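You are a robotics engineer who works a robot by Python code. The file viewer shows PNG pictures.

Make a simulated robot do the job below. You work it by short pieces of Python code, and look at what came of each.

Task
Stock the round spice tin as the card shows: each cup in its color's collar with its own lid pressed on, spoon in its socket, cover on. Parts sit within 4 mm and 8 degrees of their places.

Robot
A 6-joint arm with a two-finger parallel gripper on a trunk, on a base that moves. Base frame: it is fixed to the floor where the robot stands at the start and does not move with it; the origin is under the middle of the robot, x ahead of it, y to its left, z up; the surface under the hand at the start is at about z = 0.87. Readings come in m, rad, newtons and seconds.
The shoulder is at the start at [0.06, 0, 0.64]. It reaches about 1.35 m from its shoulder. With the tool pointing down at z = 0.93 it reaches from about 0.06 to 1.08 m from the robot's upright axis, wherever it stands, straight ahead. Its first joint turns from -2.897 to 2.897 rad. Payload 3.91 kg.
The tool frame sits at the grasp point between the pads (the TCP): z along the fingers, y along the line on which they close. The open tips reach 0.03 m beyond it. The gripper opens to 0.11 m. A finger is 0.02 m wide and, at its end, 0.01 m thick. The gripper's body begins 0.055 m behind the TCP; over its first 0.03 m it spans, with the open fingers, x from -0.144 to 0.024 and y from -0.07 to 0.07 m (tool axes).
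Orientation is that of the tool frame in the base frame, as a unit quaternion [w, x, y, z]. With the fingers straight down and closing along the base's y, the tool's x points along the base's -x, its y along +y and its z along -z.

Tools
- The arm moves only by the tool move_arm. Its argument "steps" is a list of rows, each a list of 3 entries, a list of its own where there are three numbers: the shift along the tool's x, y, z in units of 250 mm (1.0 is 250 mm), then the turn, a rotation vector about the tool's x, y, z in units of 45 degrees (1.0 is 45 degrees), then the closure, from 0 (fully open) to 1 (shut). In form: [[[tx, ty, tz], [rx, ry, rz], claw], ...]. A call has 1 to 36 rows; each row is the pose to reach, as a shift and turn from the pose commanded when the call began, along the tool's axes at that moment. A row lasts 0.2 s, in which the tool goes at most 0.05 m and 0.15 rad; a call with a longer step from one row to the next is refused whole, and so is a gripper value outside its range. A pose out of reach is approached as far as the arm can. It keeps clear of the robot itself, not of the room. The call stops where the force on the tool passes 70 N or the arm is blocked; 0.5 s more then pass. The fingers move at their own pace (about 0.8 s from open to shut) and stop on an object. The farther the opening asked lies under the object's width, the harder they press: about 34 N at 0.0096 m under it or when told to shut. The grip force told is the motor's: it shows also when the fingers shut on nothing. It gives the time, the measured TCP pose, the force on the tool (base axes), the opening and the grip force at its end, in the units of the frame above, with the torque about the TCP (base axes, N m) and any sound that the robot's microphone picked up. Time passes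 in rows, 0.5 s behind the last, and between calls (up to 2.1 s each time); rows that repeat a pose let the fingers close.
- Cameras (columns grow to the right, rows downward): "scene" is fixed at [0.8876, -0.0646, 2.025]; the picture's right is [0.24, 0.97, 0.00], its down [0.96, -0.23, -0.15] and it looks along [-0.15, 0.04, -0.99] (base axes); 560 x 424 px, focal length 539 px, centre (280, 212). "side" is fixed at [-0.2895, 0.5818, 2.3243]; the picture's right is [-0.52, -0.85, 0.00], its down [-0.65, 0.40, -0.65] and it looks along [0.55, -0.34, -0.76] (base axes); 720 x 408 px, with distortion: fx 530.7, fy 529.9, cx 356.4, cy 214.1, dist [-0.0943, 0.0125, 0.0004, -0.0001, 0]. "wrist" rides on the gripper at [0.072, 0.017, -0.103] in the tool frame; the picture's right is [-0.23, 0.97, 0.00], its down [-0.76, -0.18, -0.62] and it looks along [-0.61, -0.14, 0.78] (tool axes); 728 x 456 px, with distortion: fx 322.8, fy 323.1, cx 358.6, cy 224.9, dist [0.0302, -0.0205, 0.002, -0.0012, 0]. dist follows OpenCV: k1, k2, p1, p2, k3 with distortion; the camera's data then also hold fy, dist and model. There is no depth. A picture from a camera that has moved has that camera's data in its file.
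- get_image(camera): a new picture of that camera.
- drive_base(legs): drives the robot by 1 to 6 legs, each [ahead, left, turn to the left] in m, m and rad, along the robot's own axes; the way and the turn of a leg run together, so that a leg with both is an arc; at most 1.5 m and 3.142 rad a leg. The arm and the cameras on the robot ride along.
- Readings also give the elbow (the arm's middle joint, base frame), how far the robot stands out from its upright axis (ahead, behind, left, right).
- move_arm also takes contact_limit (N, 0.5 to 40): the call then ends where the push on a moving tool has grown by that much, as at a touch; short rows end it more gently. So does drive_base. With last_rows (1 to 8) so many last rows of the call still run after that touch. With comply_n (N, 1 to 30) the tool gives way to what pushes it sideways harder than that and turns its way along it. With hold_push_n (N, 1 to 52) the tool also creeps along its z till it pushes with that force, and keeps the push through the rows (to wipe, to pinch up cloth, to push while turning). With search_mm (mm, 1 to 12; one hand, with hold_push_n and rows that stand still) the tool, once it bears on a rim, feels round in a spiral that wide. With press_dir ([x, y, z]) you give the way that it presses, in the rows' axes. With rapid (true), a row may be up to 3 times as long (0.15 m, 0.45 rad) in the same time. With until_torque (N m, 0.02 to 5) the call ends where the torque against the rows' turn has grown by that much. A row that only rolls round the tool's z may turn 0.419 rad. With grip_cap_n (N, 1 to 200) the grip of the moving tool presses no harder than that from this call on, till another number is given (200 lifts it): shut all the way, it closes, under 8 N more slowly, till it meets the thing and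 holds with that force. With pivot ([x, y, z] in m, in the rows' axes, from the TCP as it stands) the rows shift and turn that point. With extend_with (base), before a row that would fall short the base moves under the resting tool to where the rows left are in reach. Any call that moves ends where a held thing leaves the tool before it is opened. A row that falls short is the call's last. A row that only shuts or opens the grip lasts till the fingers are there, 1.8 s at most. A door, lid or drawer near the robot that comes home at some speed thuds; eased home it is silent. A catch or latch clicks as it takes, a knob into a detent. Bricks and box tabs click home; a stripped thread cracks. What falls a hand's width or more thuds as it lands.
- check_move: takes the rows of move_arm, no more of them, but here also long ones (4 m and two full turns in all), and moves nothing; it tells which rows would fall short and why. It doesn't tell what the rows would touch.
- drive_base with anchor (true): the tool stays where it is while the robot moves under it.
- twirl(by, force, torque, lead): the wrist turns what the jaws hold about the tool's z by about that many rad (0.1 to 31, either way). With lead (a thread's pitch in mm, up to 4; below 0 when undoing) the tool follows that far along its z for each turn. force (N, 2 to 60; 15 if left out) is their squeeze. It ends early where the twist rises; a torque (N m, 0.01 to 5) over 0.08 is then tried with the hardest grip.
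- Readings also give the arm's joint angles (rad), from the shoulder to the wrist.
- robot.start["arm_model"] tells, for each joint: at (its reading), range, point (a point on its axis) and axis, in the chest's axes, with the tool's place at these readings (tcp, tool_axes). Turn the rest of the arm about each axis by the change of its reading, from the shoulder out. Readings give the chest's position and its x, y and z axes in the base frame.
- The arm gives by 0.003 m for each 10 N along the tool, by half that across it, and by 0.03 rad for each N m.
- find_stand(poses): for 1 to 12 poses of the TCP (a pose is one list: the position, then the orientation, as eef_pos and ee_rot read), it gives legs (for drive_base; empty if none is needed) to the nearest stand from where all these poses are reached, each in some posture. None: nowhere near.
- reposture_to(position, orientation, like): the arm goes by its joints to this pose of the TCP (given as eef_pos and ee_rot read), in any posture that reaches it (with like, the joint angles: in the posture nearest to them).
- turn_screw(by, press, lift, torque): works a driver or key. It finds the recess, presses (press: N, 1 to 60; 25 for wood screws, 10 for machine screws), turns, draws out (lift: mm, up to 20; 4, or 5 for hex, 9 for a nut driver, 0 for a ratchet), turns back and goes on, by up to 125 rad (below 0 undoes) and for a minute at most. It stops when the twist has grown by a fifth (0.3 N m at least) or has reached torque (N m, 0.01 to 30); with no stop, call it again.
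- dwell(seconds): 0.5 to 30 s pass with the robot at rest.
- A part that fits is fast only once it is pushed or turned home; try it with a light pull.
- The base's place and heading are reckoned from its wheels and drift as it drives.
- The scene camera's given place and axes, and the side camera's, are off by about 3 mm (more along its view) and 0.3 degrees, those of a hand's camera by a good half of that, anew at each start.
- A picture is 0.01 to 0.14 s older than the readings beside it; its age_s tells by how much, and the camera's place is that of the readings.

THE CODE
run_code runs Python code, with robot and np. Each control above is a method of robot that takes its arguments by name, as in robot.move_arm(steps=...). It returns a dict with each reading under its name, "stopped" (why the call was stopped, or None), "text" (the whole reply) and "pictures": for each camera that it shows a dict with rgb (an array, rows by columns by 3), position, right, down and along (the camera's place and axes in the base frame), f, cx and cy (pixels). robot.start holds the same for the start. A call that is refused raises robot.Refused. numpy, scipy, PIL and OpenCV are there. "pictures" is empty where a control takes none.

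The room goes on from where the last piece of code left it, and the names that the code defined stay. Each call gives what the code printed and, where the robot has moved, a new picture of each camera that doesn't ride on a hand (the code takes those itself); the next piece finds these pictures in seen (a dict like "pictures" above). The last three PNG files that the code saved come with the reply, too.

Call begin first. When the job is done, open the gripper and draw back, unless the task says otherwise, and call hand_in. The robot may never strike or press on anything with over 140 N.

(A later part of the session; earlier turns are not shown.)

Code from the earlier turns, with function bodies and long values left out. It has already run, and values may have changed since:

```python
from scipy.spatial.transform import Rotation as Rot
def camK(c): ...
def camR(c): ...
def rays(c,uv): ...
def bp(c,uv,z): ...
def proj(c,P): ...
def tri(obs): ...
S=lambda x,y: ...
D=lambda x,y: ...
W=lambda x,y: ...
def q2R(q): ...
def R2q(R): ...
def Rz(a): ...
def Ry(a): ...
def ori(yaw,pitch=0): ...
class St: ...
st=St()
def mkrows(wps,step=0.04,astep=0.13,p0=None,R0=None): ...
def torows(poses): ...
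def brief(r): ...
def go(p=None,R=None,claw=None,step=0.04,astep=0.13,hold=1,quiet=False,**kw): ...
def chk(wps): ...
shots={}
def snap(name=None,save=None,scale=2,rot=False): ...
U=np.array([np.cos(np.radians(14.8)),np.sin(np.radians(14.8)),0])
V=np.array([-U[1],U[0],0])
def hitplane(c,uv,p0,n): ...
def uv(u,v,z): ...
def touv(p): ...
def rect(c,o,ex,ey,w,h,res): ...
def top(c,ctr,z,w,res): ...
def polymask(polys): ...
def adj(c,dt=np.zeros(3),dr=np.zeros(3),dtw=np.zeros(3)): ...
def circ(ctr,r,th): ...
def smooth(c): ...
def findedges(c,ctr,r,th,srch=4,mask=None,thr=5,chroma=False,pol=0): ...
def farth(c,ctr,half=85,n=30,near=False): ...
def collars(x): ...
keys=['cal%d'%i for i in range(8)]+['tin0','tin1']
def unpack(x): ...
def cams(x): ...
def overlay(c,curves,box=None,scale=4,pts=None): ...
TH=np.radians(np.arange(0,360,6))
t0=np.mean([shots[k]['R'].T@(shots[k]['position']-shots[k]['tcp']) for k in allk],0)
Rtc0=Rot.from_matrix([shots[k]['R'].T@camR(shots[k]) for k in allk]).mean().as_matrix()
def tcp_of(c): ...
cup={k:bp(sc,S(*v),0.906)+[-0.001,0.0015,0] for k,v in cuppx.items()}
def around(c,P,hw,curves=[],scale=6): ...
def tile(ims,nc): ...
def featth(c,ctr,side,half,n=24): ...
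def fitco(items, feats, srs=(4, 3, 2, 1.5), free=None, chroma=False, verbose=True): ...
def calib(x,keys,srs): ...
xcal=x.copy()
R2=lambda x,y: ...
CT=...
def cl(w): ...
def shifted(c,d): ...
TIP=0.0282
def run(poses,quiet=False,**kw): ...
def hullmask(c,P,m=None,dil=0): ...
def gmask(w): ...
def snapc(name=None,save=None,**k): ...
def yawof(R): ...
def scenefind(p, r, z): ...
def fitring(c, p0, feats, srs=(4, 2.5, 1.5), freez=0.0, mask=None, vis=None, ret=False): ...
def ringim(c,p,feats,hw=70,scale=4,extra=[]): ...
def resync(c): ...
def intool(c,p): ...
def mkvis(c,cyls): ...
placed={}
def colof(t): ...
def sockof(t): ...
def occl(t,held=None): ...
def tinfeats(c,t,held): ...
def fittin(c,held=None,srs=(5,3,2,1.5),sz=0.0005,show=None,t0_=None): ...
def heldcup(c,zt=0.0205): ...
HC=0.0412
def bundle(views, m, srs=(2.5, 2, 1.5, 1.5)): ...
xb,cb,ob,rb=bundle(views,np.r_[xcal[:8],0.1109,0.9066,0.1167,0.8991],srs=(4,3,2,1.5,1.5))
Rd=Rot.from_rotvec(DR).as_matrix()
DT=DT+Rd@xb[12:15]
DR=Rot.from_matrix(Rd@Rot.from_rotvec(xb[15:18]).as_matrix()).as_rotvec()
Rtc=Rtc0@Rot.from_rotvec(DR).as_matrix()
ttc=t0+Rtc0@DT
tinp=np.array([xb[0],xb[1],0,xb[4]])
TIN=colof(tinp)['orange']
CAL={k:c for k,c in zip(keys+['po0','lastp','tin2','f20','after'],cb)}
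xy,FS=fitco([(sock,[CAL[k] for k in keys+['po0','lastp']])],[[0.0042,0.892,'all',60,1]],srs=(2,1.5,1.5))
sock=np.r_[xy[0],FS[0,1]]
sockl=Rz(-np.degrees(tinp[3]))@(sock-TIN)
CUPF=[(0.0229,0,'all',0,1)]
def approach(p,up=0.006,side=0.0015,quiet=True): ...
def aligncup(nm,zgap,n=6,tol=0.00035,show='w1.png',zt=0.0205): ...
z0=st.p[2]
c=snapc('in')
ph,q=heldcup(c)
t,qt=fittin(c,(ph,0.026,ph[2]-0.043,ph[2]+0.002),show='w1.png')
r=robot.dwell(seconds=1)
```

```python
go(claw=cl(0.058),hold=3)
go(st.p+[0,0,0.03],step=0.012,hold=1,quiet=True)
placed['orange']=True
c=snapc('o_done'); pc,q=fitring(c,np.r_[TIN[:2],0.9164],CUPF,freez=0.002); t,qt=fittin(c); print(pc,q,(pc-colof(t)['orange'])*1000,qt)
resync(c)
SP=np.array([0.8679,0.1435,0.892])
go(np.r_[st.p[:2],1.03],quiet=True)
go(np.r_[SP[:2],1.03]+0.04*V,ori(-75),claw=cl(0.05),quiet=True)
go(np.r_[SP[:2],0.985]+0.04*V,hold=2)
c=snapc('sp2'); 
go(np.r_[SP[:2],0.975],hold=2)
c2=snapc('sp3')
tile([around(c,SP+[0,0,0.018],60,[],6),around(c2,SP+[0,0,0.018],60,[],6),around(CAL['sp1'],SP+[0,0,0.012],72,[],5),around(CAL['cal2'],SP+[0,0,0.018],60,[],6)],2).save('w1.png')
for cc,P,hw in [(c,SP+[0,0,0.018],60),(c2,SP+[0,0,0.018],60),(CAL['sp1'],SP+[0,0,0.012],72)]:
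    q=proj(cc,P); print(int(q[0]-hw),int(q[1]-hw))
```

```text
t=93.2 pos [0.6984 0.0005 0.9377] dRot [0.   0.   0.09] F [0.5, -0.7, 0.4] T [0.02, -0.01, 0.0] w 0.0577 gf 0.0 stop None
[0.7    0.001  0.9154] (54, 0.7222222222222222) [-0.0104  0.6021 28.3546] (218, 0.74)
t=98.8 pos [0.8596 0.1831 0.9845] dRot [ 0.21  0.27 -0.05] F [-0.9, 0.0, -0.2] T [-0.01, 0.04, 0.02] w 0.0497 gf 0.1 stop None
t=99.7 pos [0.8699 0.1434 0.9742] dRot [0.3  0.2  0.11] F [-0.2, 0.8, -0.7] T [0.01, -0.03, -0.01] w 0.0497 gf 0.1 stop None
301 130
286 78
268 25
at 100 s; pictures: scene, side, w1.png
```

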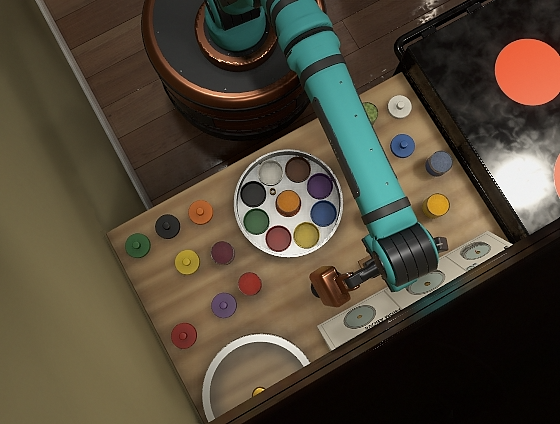

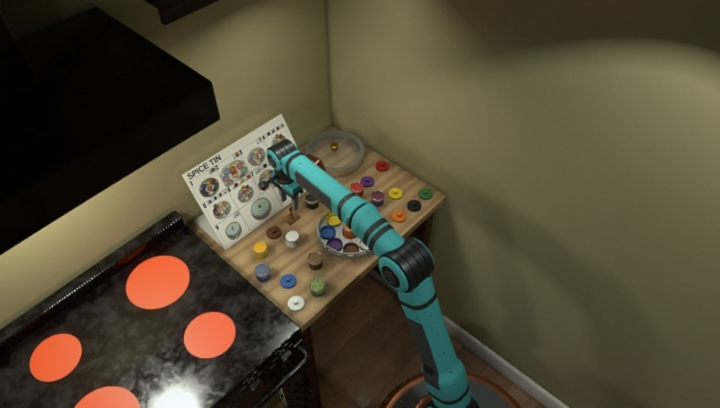

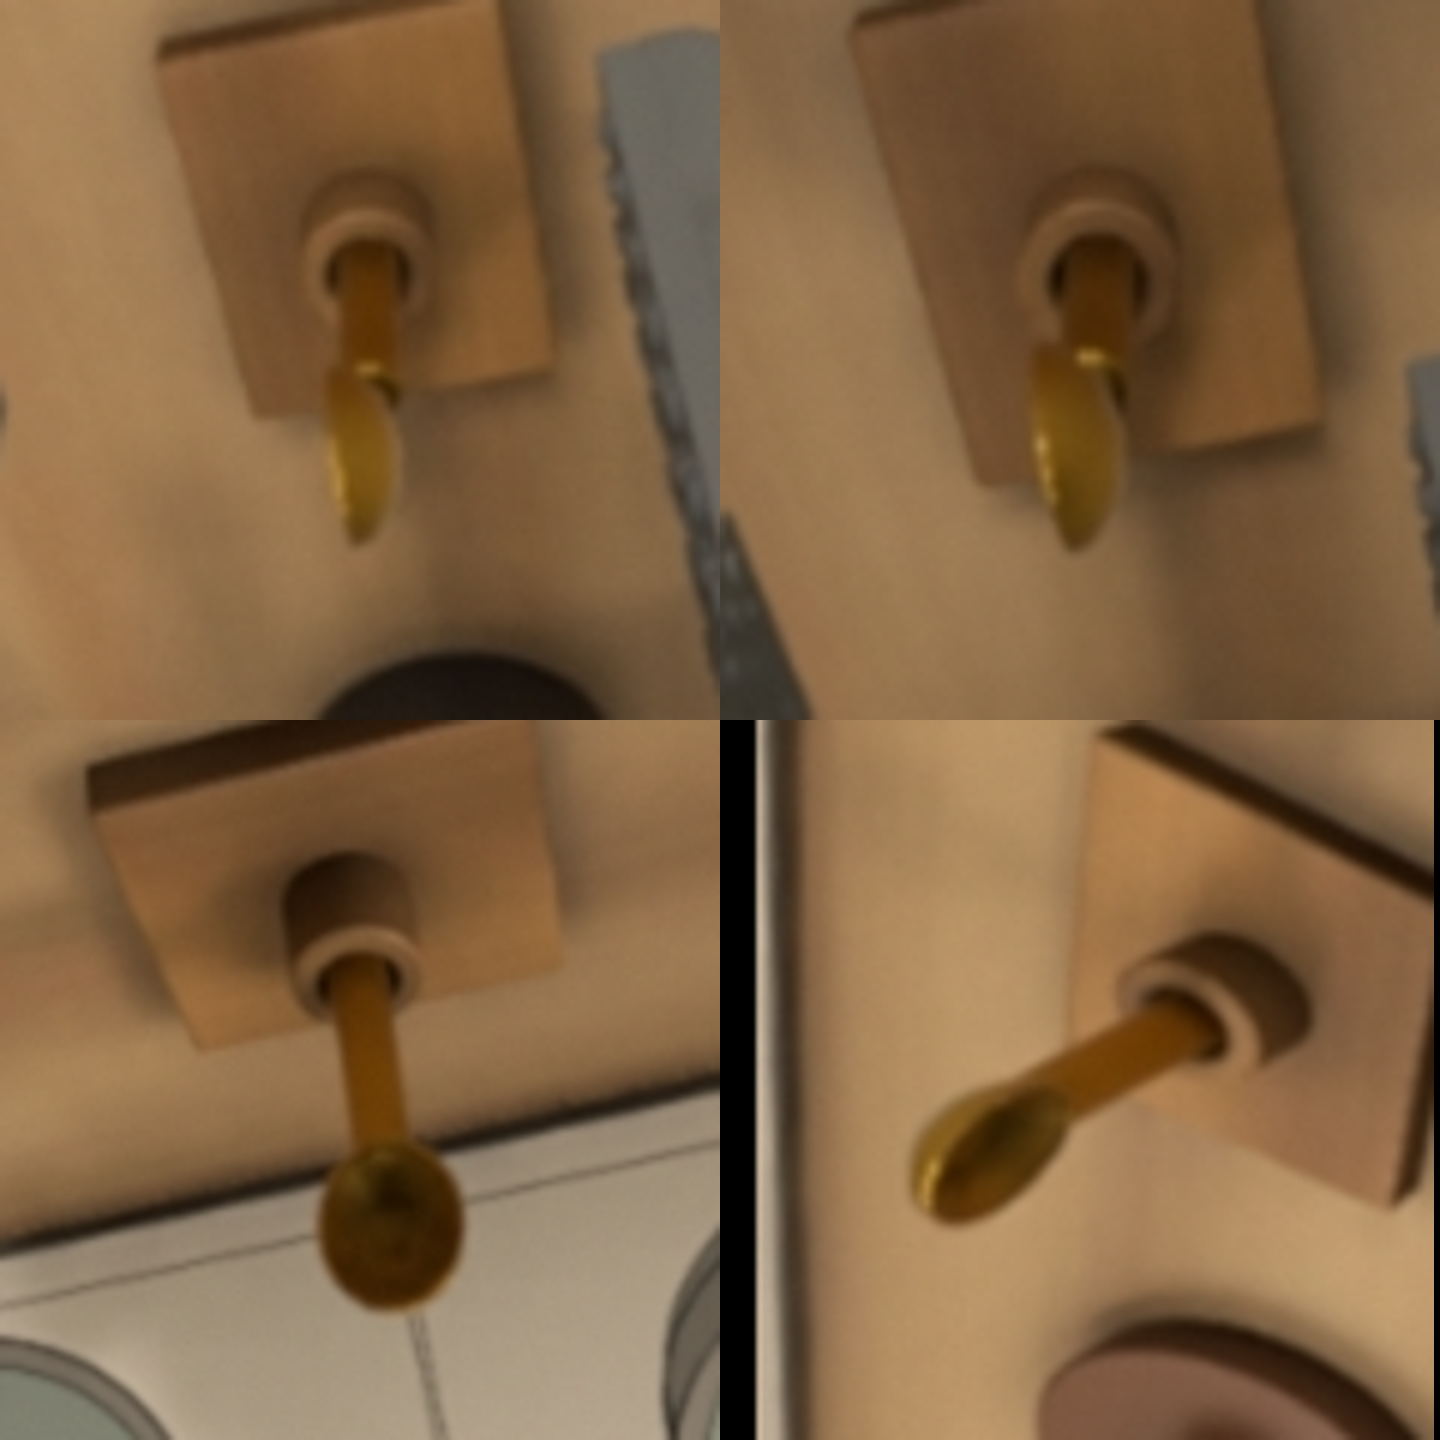

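```python
A,B,Cc=shots['sp2'],shots['sp3'],CAL['sp1']
a_=lambda x,y:(301+x/6-.5,130+y/6-.5); b_=lambda x,y:(286+(x-720)/6-.5,78+y/6-.5); c_=lambda x,y:(268+x/5-.5,25+(y-720)/5-.5)
h,_=tri([(A,a_(366,266)),(B,b_(1098,272)),(Cc,c_(358,976))]); print('holder',h,_)
def onplane(c,px,n): return hitplane(c,px,h,n)-h
for nm,px in [('bowl top',(392,1310)),('bowl bottom',(384,1142)),('bowl l',(319,1225)),('bowl r',(464,1220)),('handle l',(345,1070)),('handle r',(398,1065)),('base of holder near',(350,853))]:
    d=hitplane(Cc,c_(*px),h-0.003*U*(nm[:4]=='bowl'),U)-h; print(nm,np.round(touv(d)*1000,1))
for nm,px in [('handle l',(1064,320)),('handle r',(1131,320)),('handle top near',(1098,356)),('bowl near l',(1035,348)),('bowl l',(1034,430)),('bowl r',(1124,450)),('bowl far',(1076,552))]:
    for z in ([0.90] if 'handle ' in nm and 'top' not in nm else [0.917,0.927]):
        print(nm,z,np.round(touv(bp(B,b_(*px),z)-h)*1000,1))
# stand corners
print([np.round(touv(bp(A,a_(*p),0.879)),4) for p in [(160,62),(256,418),(553,372)]],[np.round(touv(bp(Cc,c_(*p),0.879)),4) for p in [(92,815),(203,1052),(562,968)]])
```

```text
holder [0.8683 0.1442 0.8885] [array([ 0.6, -0.2]), array([-0.8, -0.1]), array([-0.3,  0.2])]
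bowl top [-3.  -1.1 46.8]
bowl bottom [-3.   0.7 25.6]
bowl l [-3.  -7.9 34.3]
bowl r [-3.   8.2 37.8]
handle l [-0.  -3.  12.4]
handle r [-0.   3.3 13.5]
base of holder near [ -0.    1.4 -18.1]
handle l 0.9 [-2.5  0.2 11.5]
handle r 0.9 [ 3.7 -1.2 11.5]
handle top near 0.917 [ 1.8  3.  28.5]
handle top near 0.927 [ 3.1  7.1 38.5]
bowl near l 0.917 [-3.3  4.9 28.5]
bowl near l 0.927 [-1.8  8.9 38.5]
bowl l 0.917 [-5.4 -2.5 28.5]
bowl l 0.927 [-3.7  2.  38.5]
bowl r 0.917 [ 2.  -6.1 28.5]
bowl r 0.927 [ 3.2 -1.5 38.5]
bowl far 0.917 [ -4.8 -15.1  28.5]
bowl far 0.927 [-3.1 -9.9 38.5]
[array([ 0.8577, -0.057 ,  0.879 ]), array([ 0.8562, -0.1064,  0.879 ]), array([ 0.8947, -0.108 ,  0.879 ])] [array([ 0.8543, -0.1059,  0.879 ]), array([ 0.8934, -0.1065,  0.879 ]), array([ 0.8941, -0.058 ,  0.879 ])]
at 100 s; pictures: none, as the robot has not moved
```

```python
xy,FH=fitco([(h,[A,B,Cc])],[[0.007,0.8885,'near',80,-1],[0.0042,0.8885,'near',110,1]],srs=(2,1.5,1.5),free=0.0007)
HF=[(FH[0,0],0,'near',80,-1),(FH[1,0],FH[1,1]-FH[0,1],'near',110,1)]; h=np.r_[xy[0],FH[0,1]]
resync(B)
tg=np.r_[h[:2],0.9055+TIP]-0.0035*V
go(np.r_[tg[:2],0.97],claw=cl(0.024),hold=2,quiet=True)
go(tg+[0,0,0.006],step=0.01,hold=1,quiet=True); approach(tg)
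for i in range(4):
    c=snapc('sp4'); hh,q=fitring(c,h,HF,srs=(3,2,1.5)); e=np.r_[hh[:2],0.9055+TIP]-0.0035*V+0.0002*U-c['tcpf']; print(hh,q,touv(e)*1000)
    if np.linalg.norm(e[:2])<0.0005 and abs(e[2])<0.001 or np.linalg.norm(e)>0.005: break
    approach(st.p+e)
ringim(c,hh,HF,70,7).save('w1.png')
```

```text
fit n 133 med 0.31 inl 0.81 xy [[0.8685, 0.1439]] F [[0.0073, 0.888], [0.0046, 0.8891]]
[0.8682 0.1437 0.888 ] (59, 0.7966101694915254) [ 1.8952  0.5986 -1.9305]
[0.8678 0.1444 0.888 ] (55, 0.7818181818181819) [ 0.0526 -0.2094  0.1552]
at 105 s; pictures: scene, side, w1.png
```

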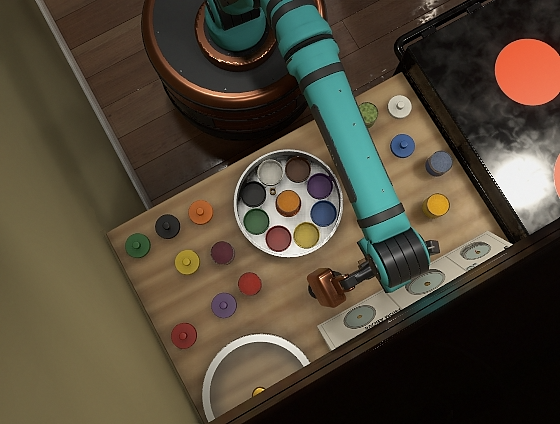

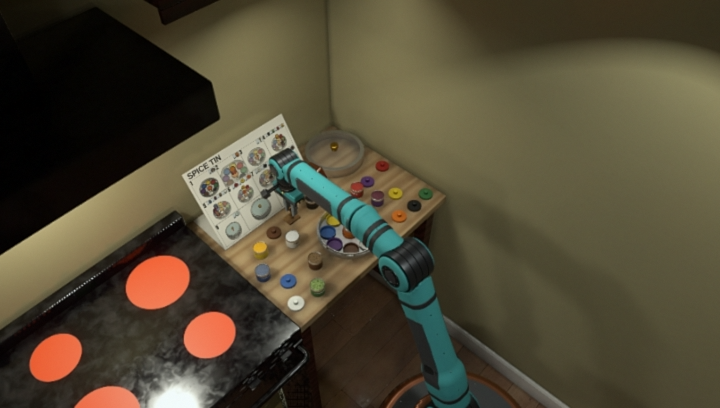

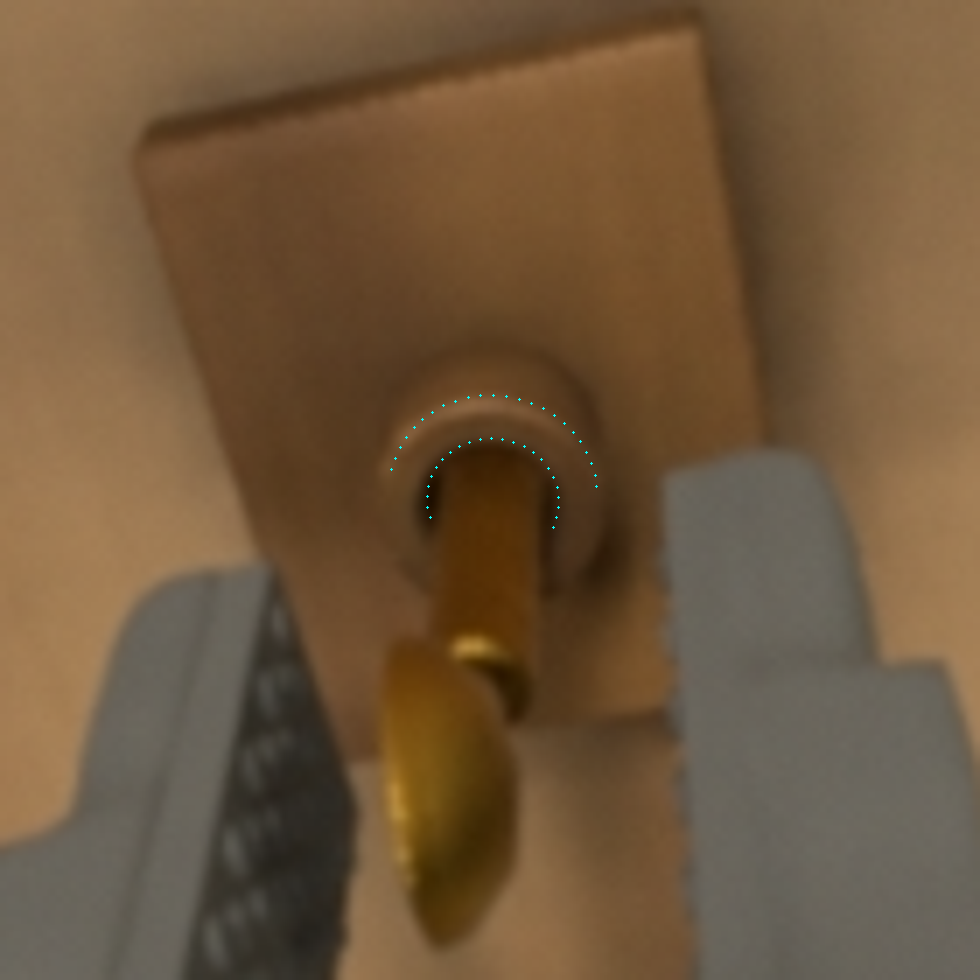

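```python
go(claw=cl(0.012),hold=2,quiet=True)
r=go(claw=1,hold=5,grip_cap_n=10)
c=snapc('sp5'); im1=around(c,hh,70,[],5)
r=go(st.p+[0,0,0.006],step=0.002,hold=1)
c=snapc('sp6'); im2=around(c,hh,70,[],5)
tile([im1,im2],2).save('w1.png')
```

```text
t=107.8 pos [0.8691 0.1404 0.9336] dRot [-0.09  0.07  0.11] F [-0.3, -0.1, -0.2] T [0.03, 0.01, -0.01] w 0.0058 gf 10.8 stop None
t=108.9 pos [0.8688 0.1405 0.9387] dRot [-0.09  0.07  0.11] F [0.8, 0.1, 0.8] T [0.02, -0.01, 0.0] w 0.0058 gf 11.4 stop None
at 109 s; pictures: scene, side, w1.png
```

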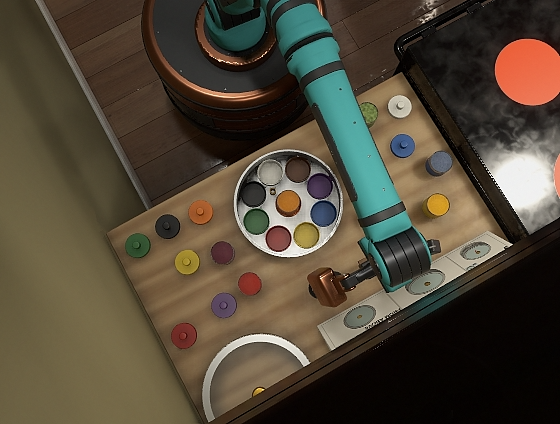

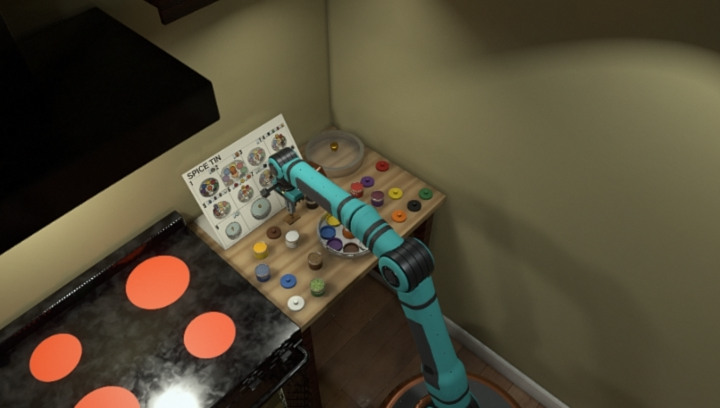

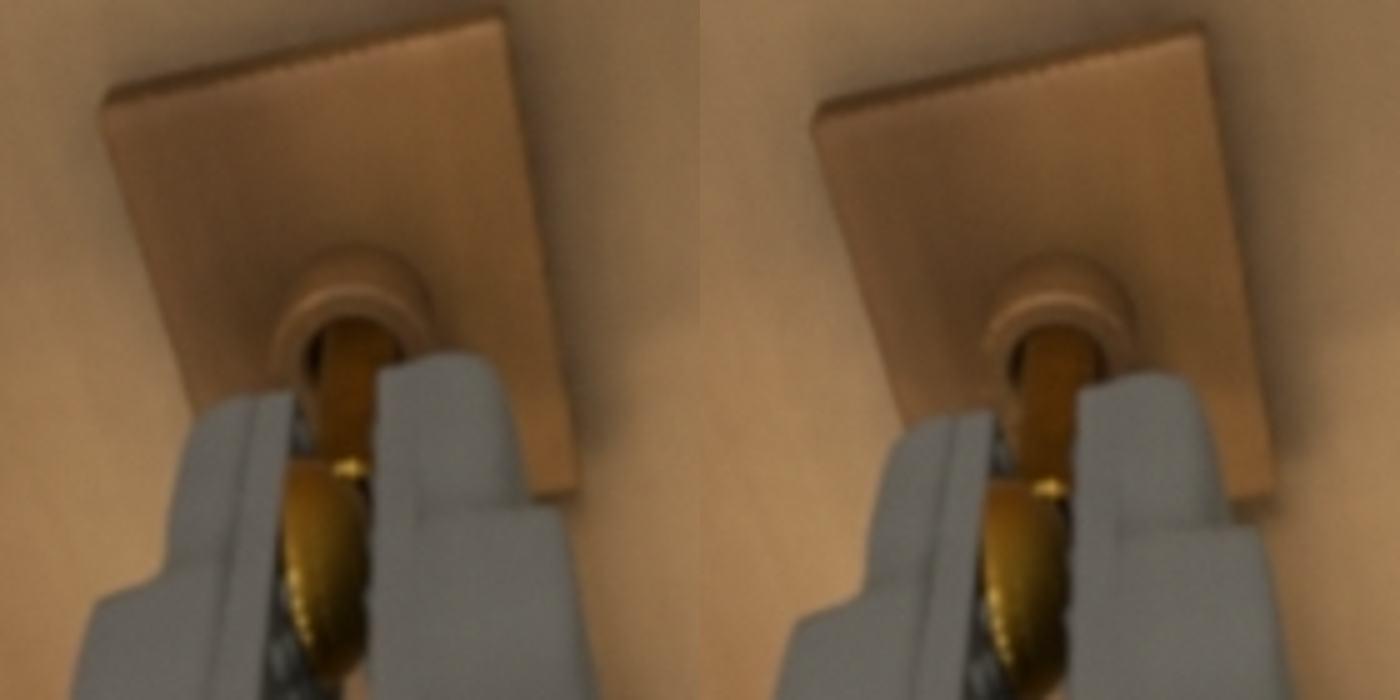

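```python
r=go(st.p+[0,0,0.025],step=0.004,hold=1)
c=snapc('sp7'); 
def tw(c,v): return tcp_of(c)[0]+c['Rf']@np.array(v)
im1=around(c,tw(c,[0.0035,0,0.045]),50,[],7)
go(np.r_[st.p[:2],1.0],step=0.02,quiet=True)
YS=np.degrees(tinp[3])-90
Rs=ori(YS); sk=sockof(tinp)
go(np.r_[sk[:2],1.0]-Rs@[0.0035,0,0],Rs,step=0.03,quiet=True)
go(np.r_[st.p[:2],0.965],step=0.015,hold=2)
c=snapc('sp8')
im2=around(c,tw(c,[0.0035,0,0.045]),50,[(circ(tw(c,[0.0035,0,0.056]),0.003,TH[::4]),'cyan')],7)
tile([im1,im2],2).save('w1.png')
t,qt=fittin(c,show='w2.png'); print(t,qt)
q=proj(c,tw(c,[0.0035,0,0.045])); print(int(q[0]-50),int(q[1]-50))
```

```text
t=110.6 pos [0.8696 0.1392 0.964 ] dRot [-0.09  0.07  0.11] F [-0.4, -0.7, 0.0] T [-0.05, 0.02, 0.01] w 0.0058 gf 11.2 stop None
t=115.5 pos [ 0.6667 -0.0297  0.9666] dRot [ 0.07  0.09 -0.2 ] F [-0.4, -0.7, 0.4] T [0.01, 0.0, 0.0] w 0.0058 gf 10.8 stop None
[ 0.701  -0.0002  0.0006  0.2777] (212, 0.84)
295 97
at 116 s; pictures: scene, side, w1.png, w2.png
```

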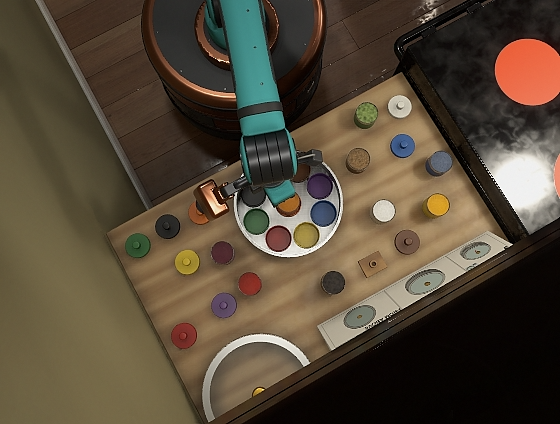

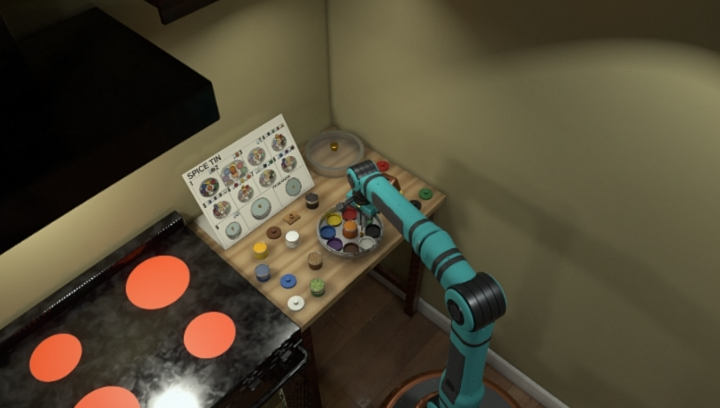

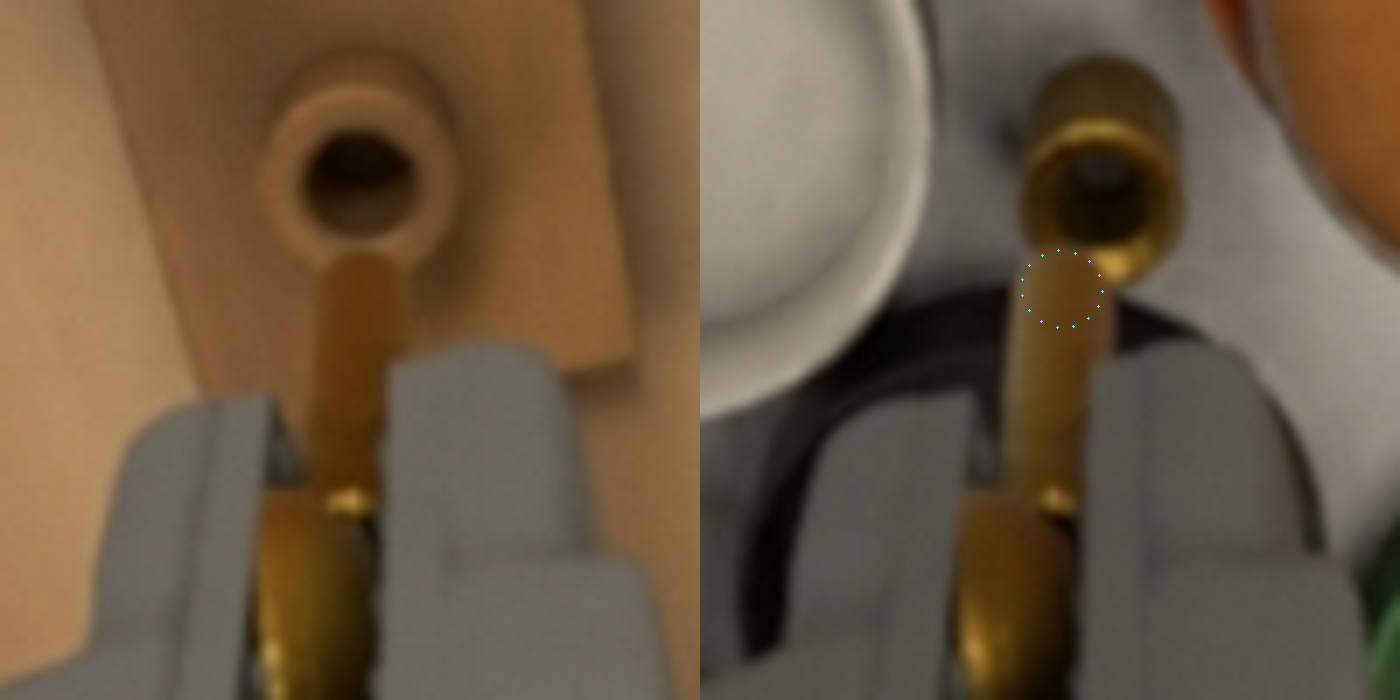

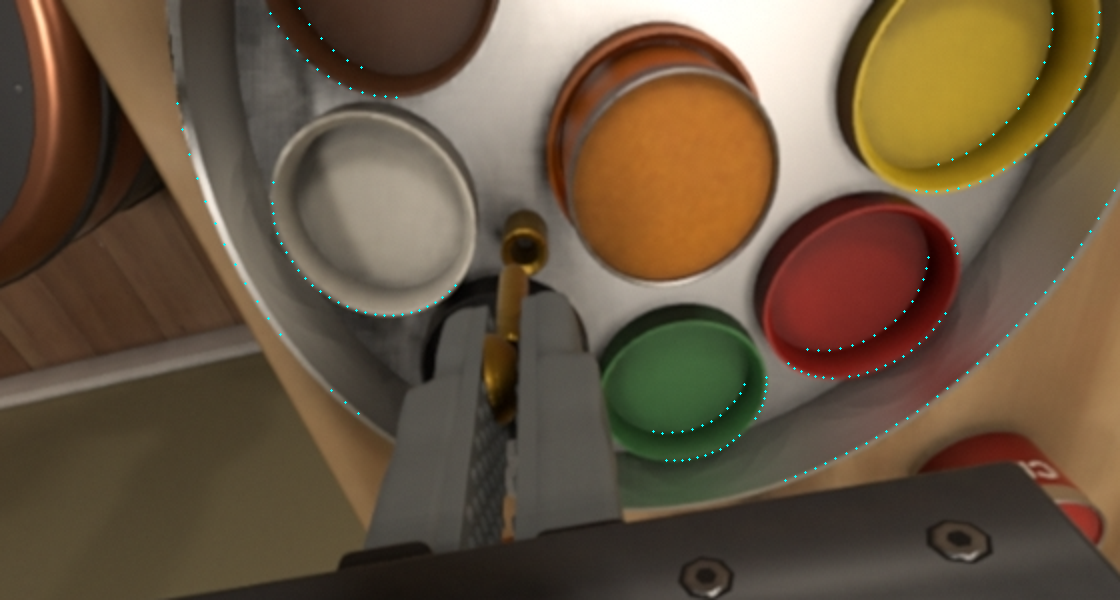

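```python
SPT=np.array([0.0035,0.0001,0.056])
def alignspoon(zt,n=5):
    for i in range(n):
        c=snapc('last'); t,qt=fittin(c); sk=sockof(t); tip=tw(c,SPT)
        m=c['mask'].copy(); hullmask(c,np.vstack([circ(tip,0.0035,TH),circ(tip+[0,0,0.03],0.0035,TH)]),m,2)
        s2,q=fitring(c,sk,[(0.0043,0,'near',120,1)],srs=(2.5,1.5),mask=m)
        e=np.r_[sk[:2],zt+t[2]]-tip
        print(np.round(e*1000,2),'ring-model',np.round((s2-sk)*1000,2),q,t,qt)
        if i>0 and np.linalg.norm(e[:2])<0.0003 and abs(e[2])<0.0012: break
        if i<n-1: approach(st.p+e*([1,1,1] if i<2 else [0.7,0.7,0.5]))
    around(c,tip,40,[(circ(tip,0.003,TH[::3]),'cyan'),(circ(sk+[0,0,0.002],0.0062,TH[::2]),'magenta'),(circ(sk,0.0043,TH[::3]),'lime')],12).save('w1.png')
    return c
c=alignspoon(0.8965)
```

```text
[  2.42  -1.   -13.82] ring-model [ 0.16  0.91 -0.  ] (21, 0.7619047619047619) [ 0.701  -0.0002  0.0005  0.2775] (212, 0.85)
[-0.43  0.57 -0.45] ring-model [-0.56  0.89  0.  ] (18, 0.8888888888888888) [ 0.7001  0.0006 -0.0003  0.2772] (196, 0.8)
[ 0.56 -0.26  0.98] ring-model [-0.87  0.91  0.  ] (17, 0.8235294117647058) [ 0.7008 -0.0003  0.0002  0.2773] (193, 0.86)
[-0.92  0.2  -0.04] ring-model [0.34 1.17 0.  ] (17, 0.8235294117647058) [ 0.7001 -0.0005 -0.0002  0.2763] (195, 0.85)
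[ 0.4   1.29 -0.81] ring-model [-0.77  1.03  0.  ] (19, 0.7894736842105263) [ 0.7008 -0.0004  0.0004  0.277 ] (199, 0.83)
at 121 s; pictures: scene, side, w1.png
```

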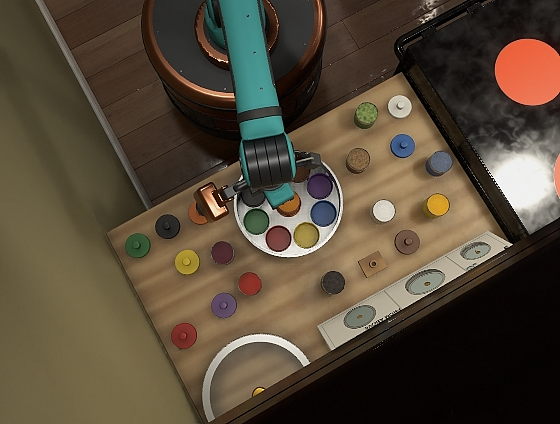

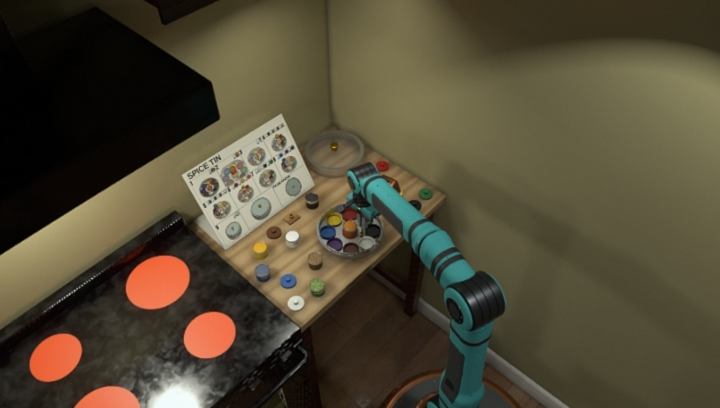

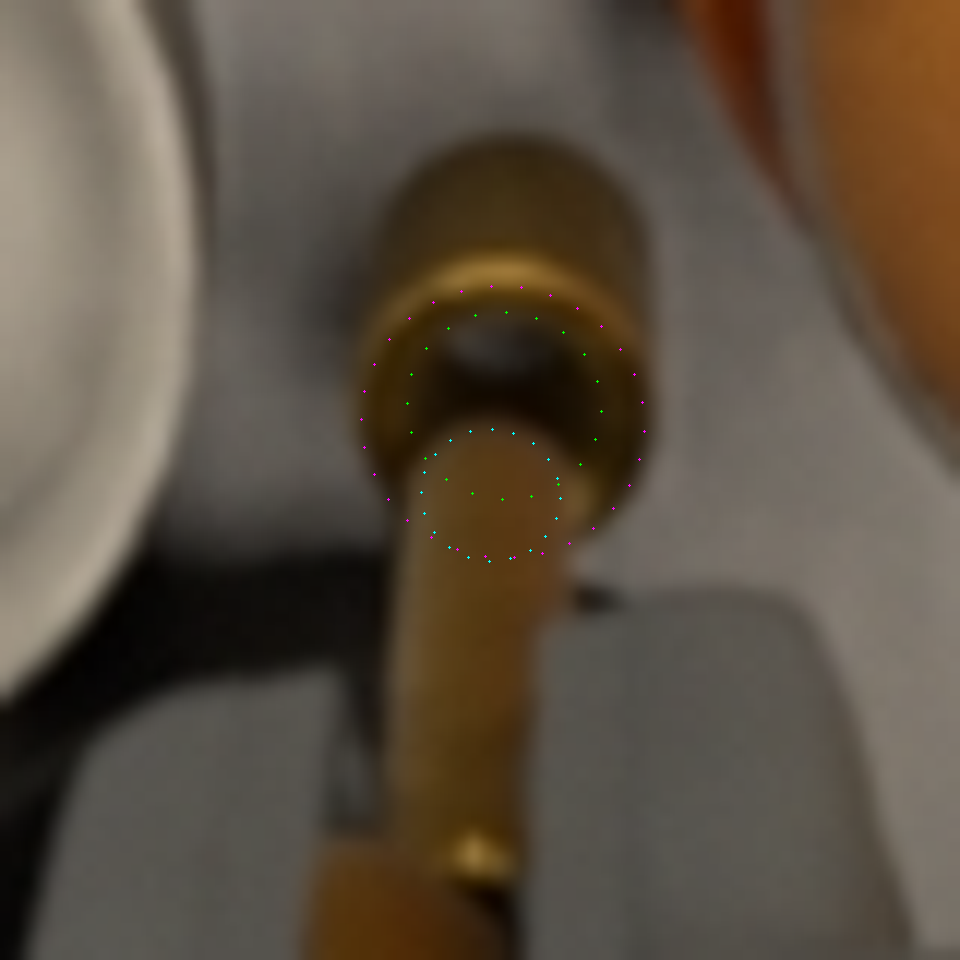

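```python
def meas(tag):
    c=snapc(); t,qt=fittin(c,srs=(4,2,1.5),sz=0.003); p=c['tcpf']-np.r_[t[:2]-tinp[:2],t[2]]; p=tcp_of(c)[0]-(sockof(t)-sockof(tinp))
    print(tag,np.round((p-st.p)*1000,2)); return p
base=st.p.copy()+[0,0,0.002]
for i in range(3): approach(base); meas('same approach')
go(base+[0,0,0.016],step=0.01,quiet=True); meas('up')
for i in range(6): go(st.p-[0,0,0.002],hold=1,quiet=True); meas('down2')
for d in [(0.0005,0),(0.0005,0),(0.0005,0),(-0.0005,0),(-0.0005,0),(-0.0005,0),(0,0.0005),(0,0.0005),(0,0.0005),(0,-0.0005),(0,-0.0005),(0,-0.0005)]:
    go(st.p+[d[0],d[1],-0.0003],hold=1,quiet=True); meas(str(d))
```

```text
same approach [-1.77 -0.6   1.64]
same approach [-2.46  0.78  2.56]
same approach [-1.65 -0.1   1.19]
up [-2.41  0.23  0.43]
down2 [-1.34  0.46  0.61]
down2 [-1.1   0.33  1.21]
down2 [-1.68 -0.42  0.72]
down2 [-2.94  0.06  1.41]
down2 [-2.68  0.02  0.9 ]
down2 [-1.38 -0.01  1.55]
(0.0005, 0) [-2.04  0.04  1.87]
(0.0005, 0) [-1.56 -0.2   1.06]
(0.0005, 0) [-2.08 -0.17  1.21]
(-0.0005, 0) [-1.59 -0.13  1.41]
(-0.0005, 0) [-1.13  0.12  0.29]
(-0.0005, 0) [-1.92 -0.22  0.55]
(0, 0.0005) [-1.9  -0.07  0.42]
(0, 0.0005) [-1.79 -0.24  0.29]
(0, 0.0005) [-1.51 -0.68  0.68]
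(0, -0.0005) [-2.71  0.24  0.75]
(0, -0.0005) [-1.58 -0.18  0.56]
(0, -0.0005) [-1.63  0.24  0.96]
at 136 s; pictures: scene, side
```

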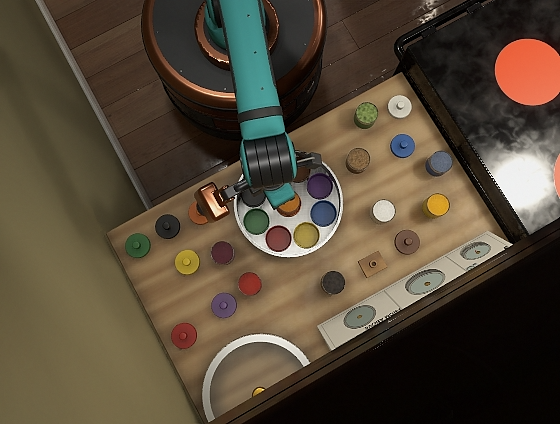

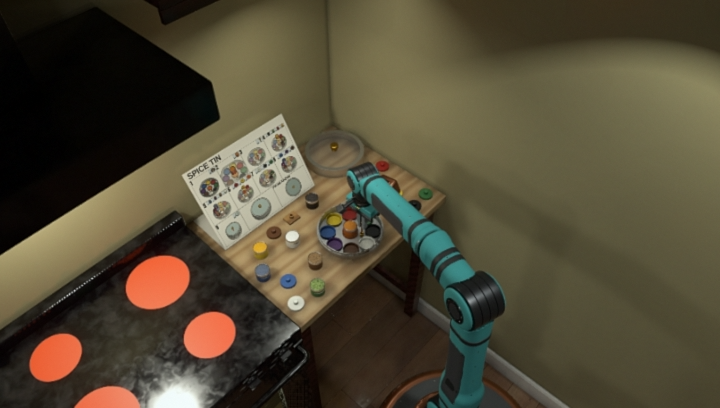

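```python
bias=np.array([-1.85,-0.02,1.0])/1000
tgt=np.r_[sockof(tinp)[:2],0.897]-st.R@np.array([0.0037,0.0001,0.056])-bias
go(tgt,hold=1)
r=go(st.p-[0,0,0.028],step=0.0012,hold=0,contact_limit=2.5)
c=snapc('last'); t,qt=fittin(c); tip=tw(c,SPT); print('tip',tip,(tip-sockof(t))*1000,t,qt)
around(c,tip+[0,0,0.02],60,[],8).save('w1.png')
```

```text
t=136.6 pos [ 0.6689 -0.0302  0.9546] dRot [ 0.07  0.09 -0.2 ] F [-0.5, 0.4, -0.2] T [0.0, -0.03, 0.02] w 0.0058 gf 11.4 stop None
t=141.9 pos [ 0.6681 -0.0296  0.93  ] dRot [ 0.07  0.09 -0.2 ] F [0.6, -0.3, 0.4] T [-0.03, -0.03, -0.01] w 0.0058 gf 10.9 stop stopped in row 24: the force on the tool changed by as much as was asked; the commanded pose now lies on the row's line, as far along as the tool got
tip [ 0.6671 -0.0262  0.8735] [  0.6053  -0.6025 -18.1186] [0.7002 0.0004 0.0009 0.2746] (164, 0.82)
at 142 s; pictures: scene, side, w1.png
```

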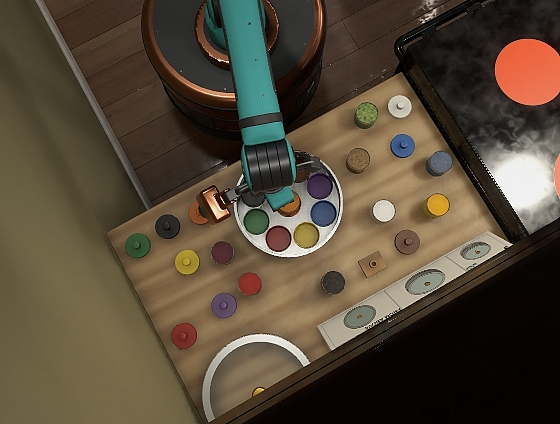

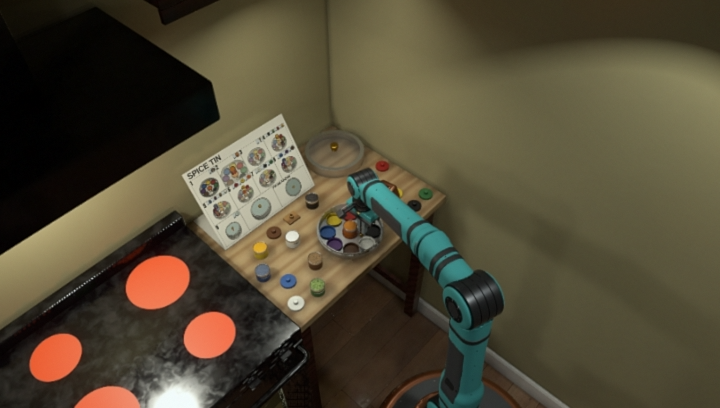

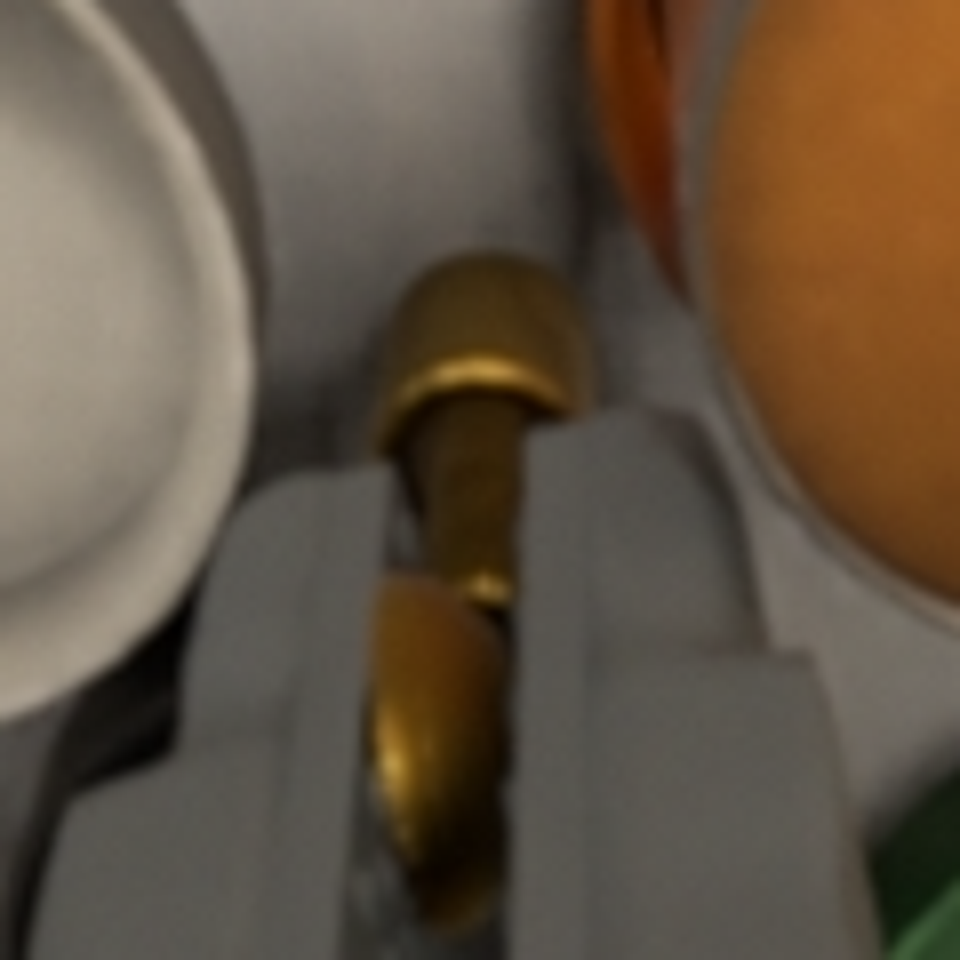

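```python
go(claw=cl(0.0115),hold=4)
c=snapc(); im1=around(c,sockof(tinp)+[0,0,0.01],60,[],6)
go(st.p+[0,0,0.036],step=0.004,hold=1)
go(st.p+[0,0,0.015],claw=cl(0.07),step=0.015,hold=3)
spoon_in=True
c=snapc('sp_done'); t,qt=fittin(c); sk=sockof(t); print(t,qt)
im2=around(c,sk+[0,0,0.01],60,[(np.array([[sk[0],sk[1],z] for z in np.arange(0.875,0.935,0.003)]),'cyan')],6)
tile([im1,im2],2).save('w1.png')
```

```text
t=143.2 pos [ 0.668  -0.0295  0.9292] dRot [ 0.07  0.09 -0.2 ] F [0.5, 0.1, 0.3] T [-0.01, 0.02, -0.03] w 0.0121 gf 0.1 stop None
t=145.5 pos [ 0.667  -0.029   0.9663] dRot [ 0.07  0.09 -0.2 ] F [-0.4, 0.2, -0.4] T [0.04, -0.01, 0.02] w 0.0121 gf 0.1 stop None
t=146.4 pos [ 0.6683 -0.029   0.9809] dRot [ 0.14  0.18 -0.29] F [1.0, -0.9, 0.2] T [-0.01, 0.0, -0.01] w 0.0701 gf 0.1 stop None
[0.7001 0.0004 0.     0.2779] (250, 0.88)
at 146 s; pictures: scene, side, w1.png
```

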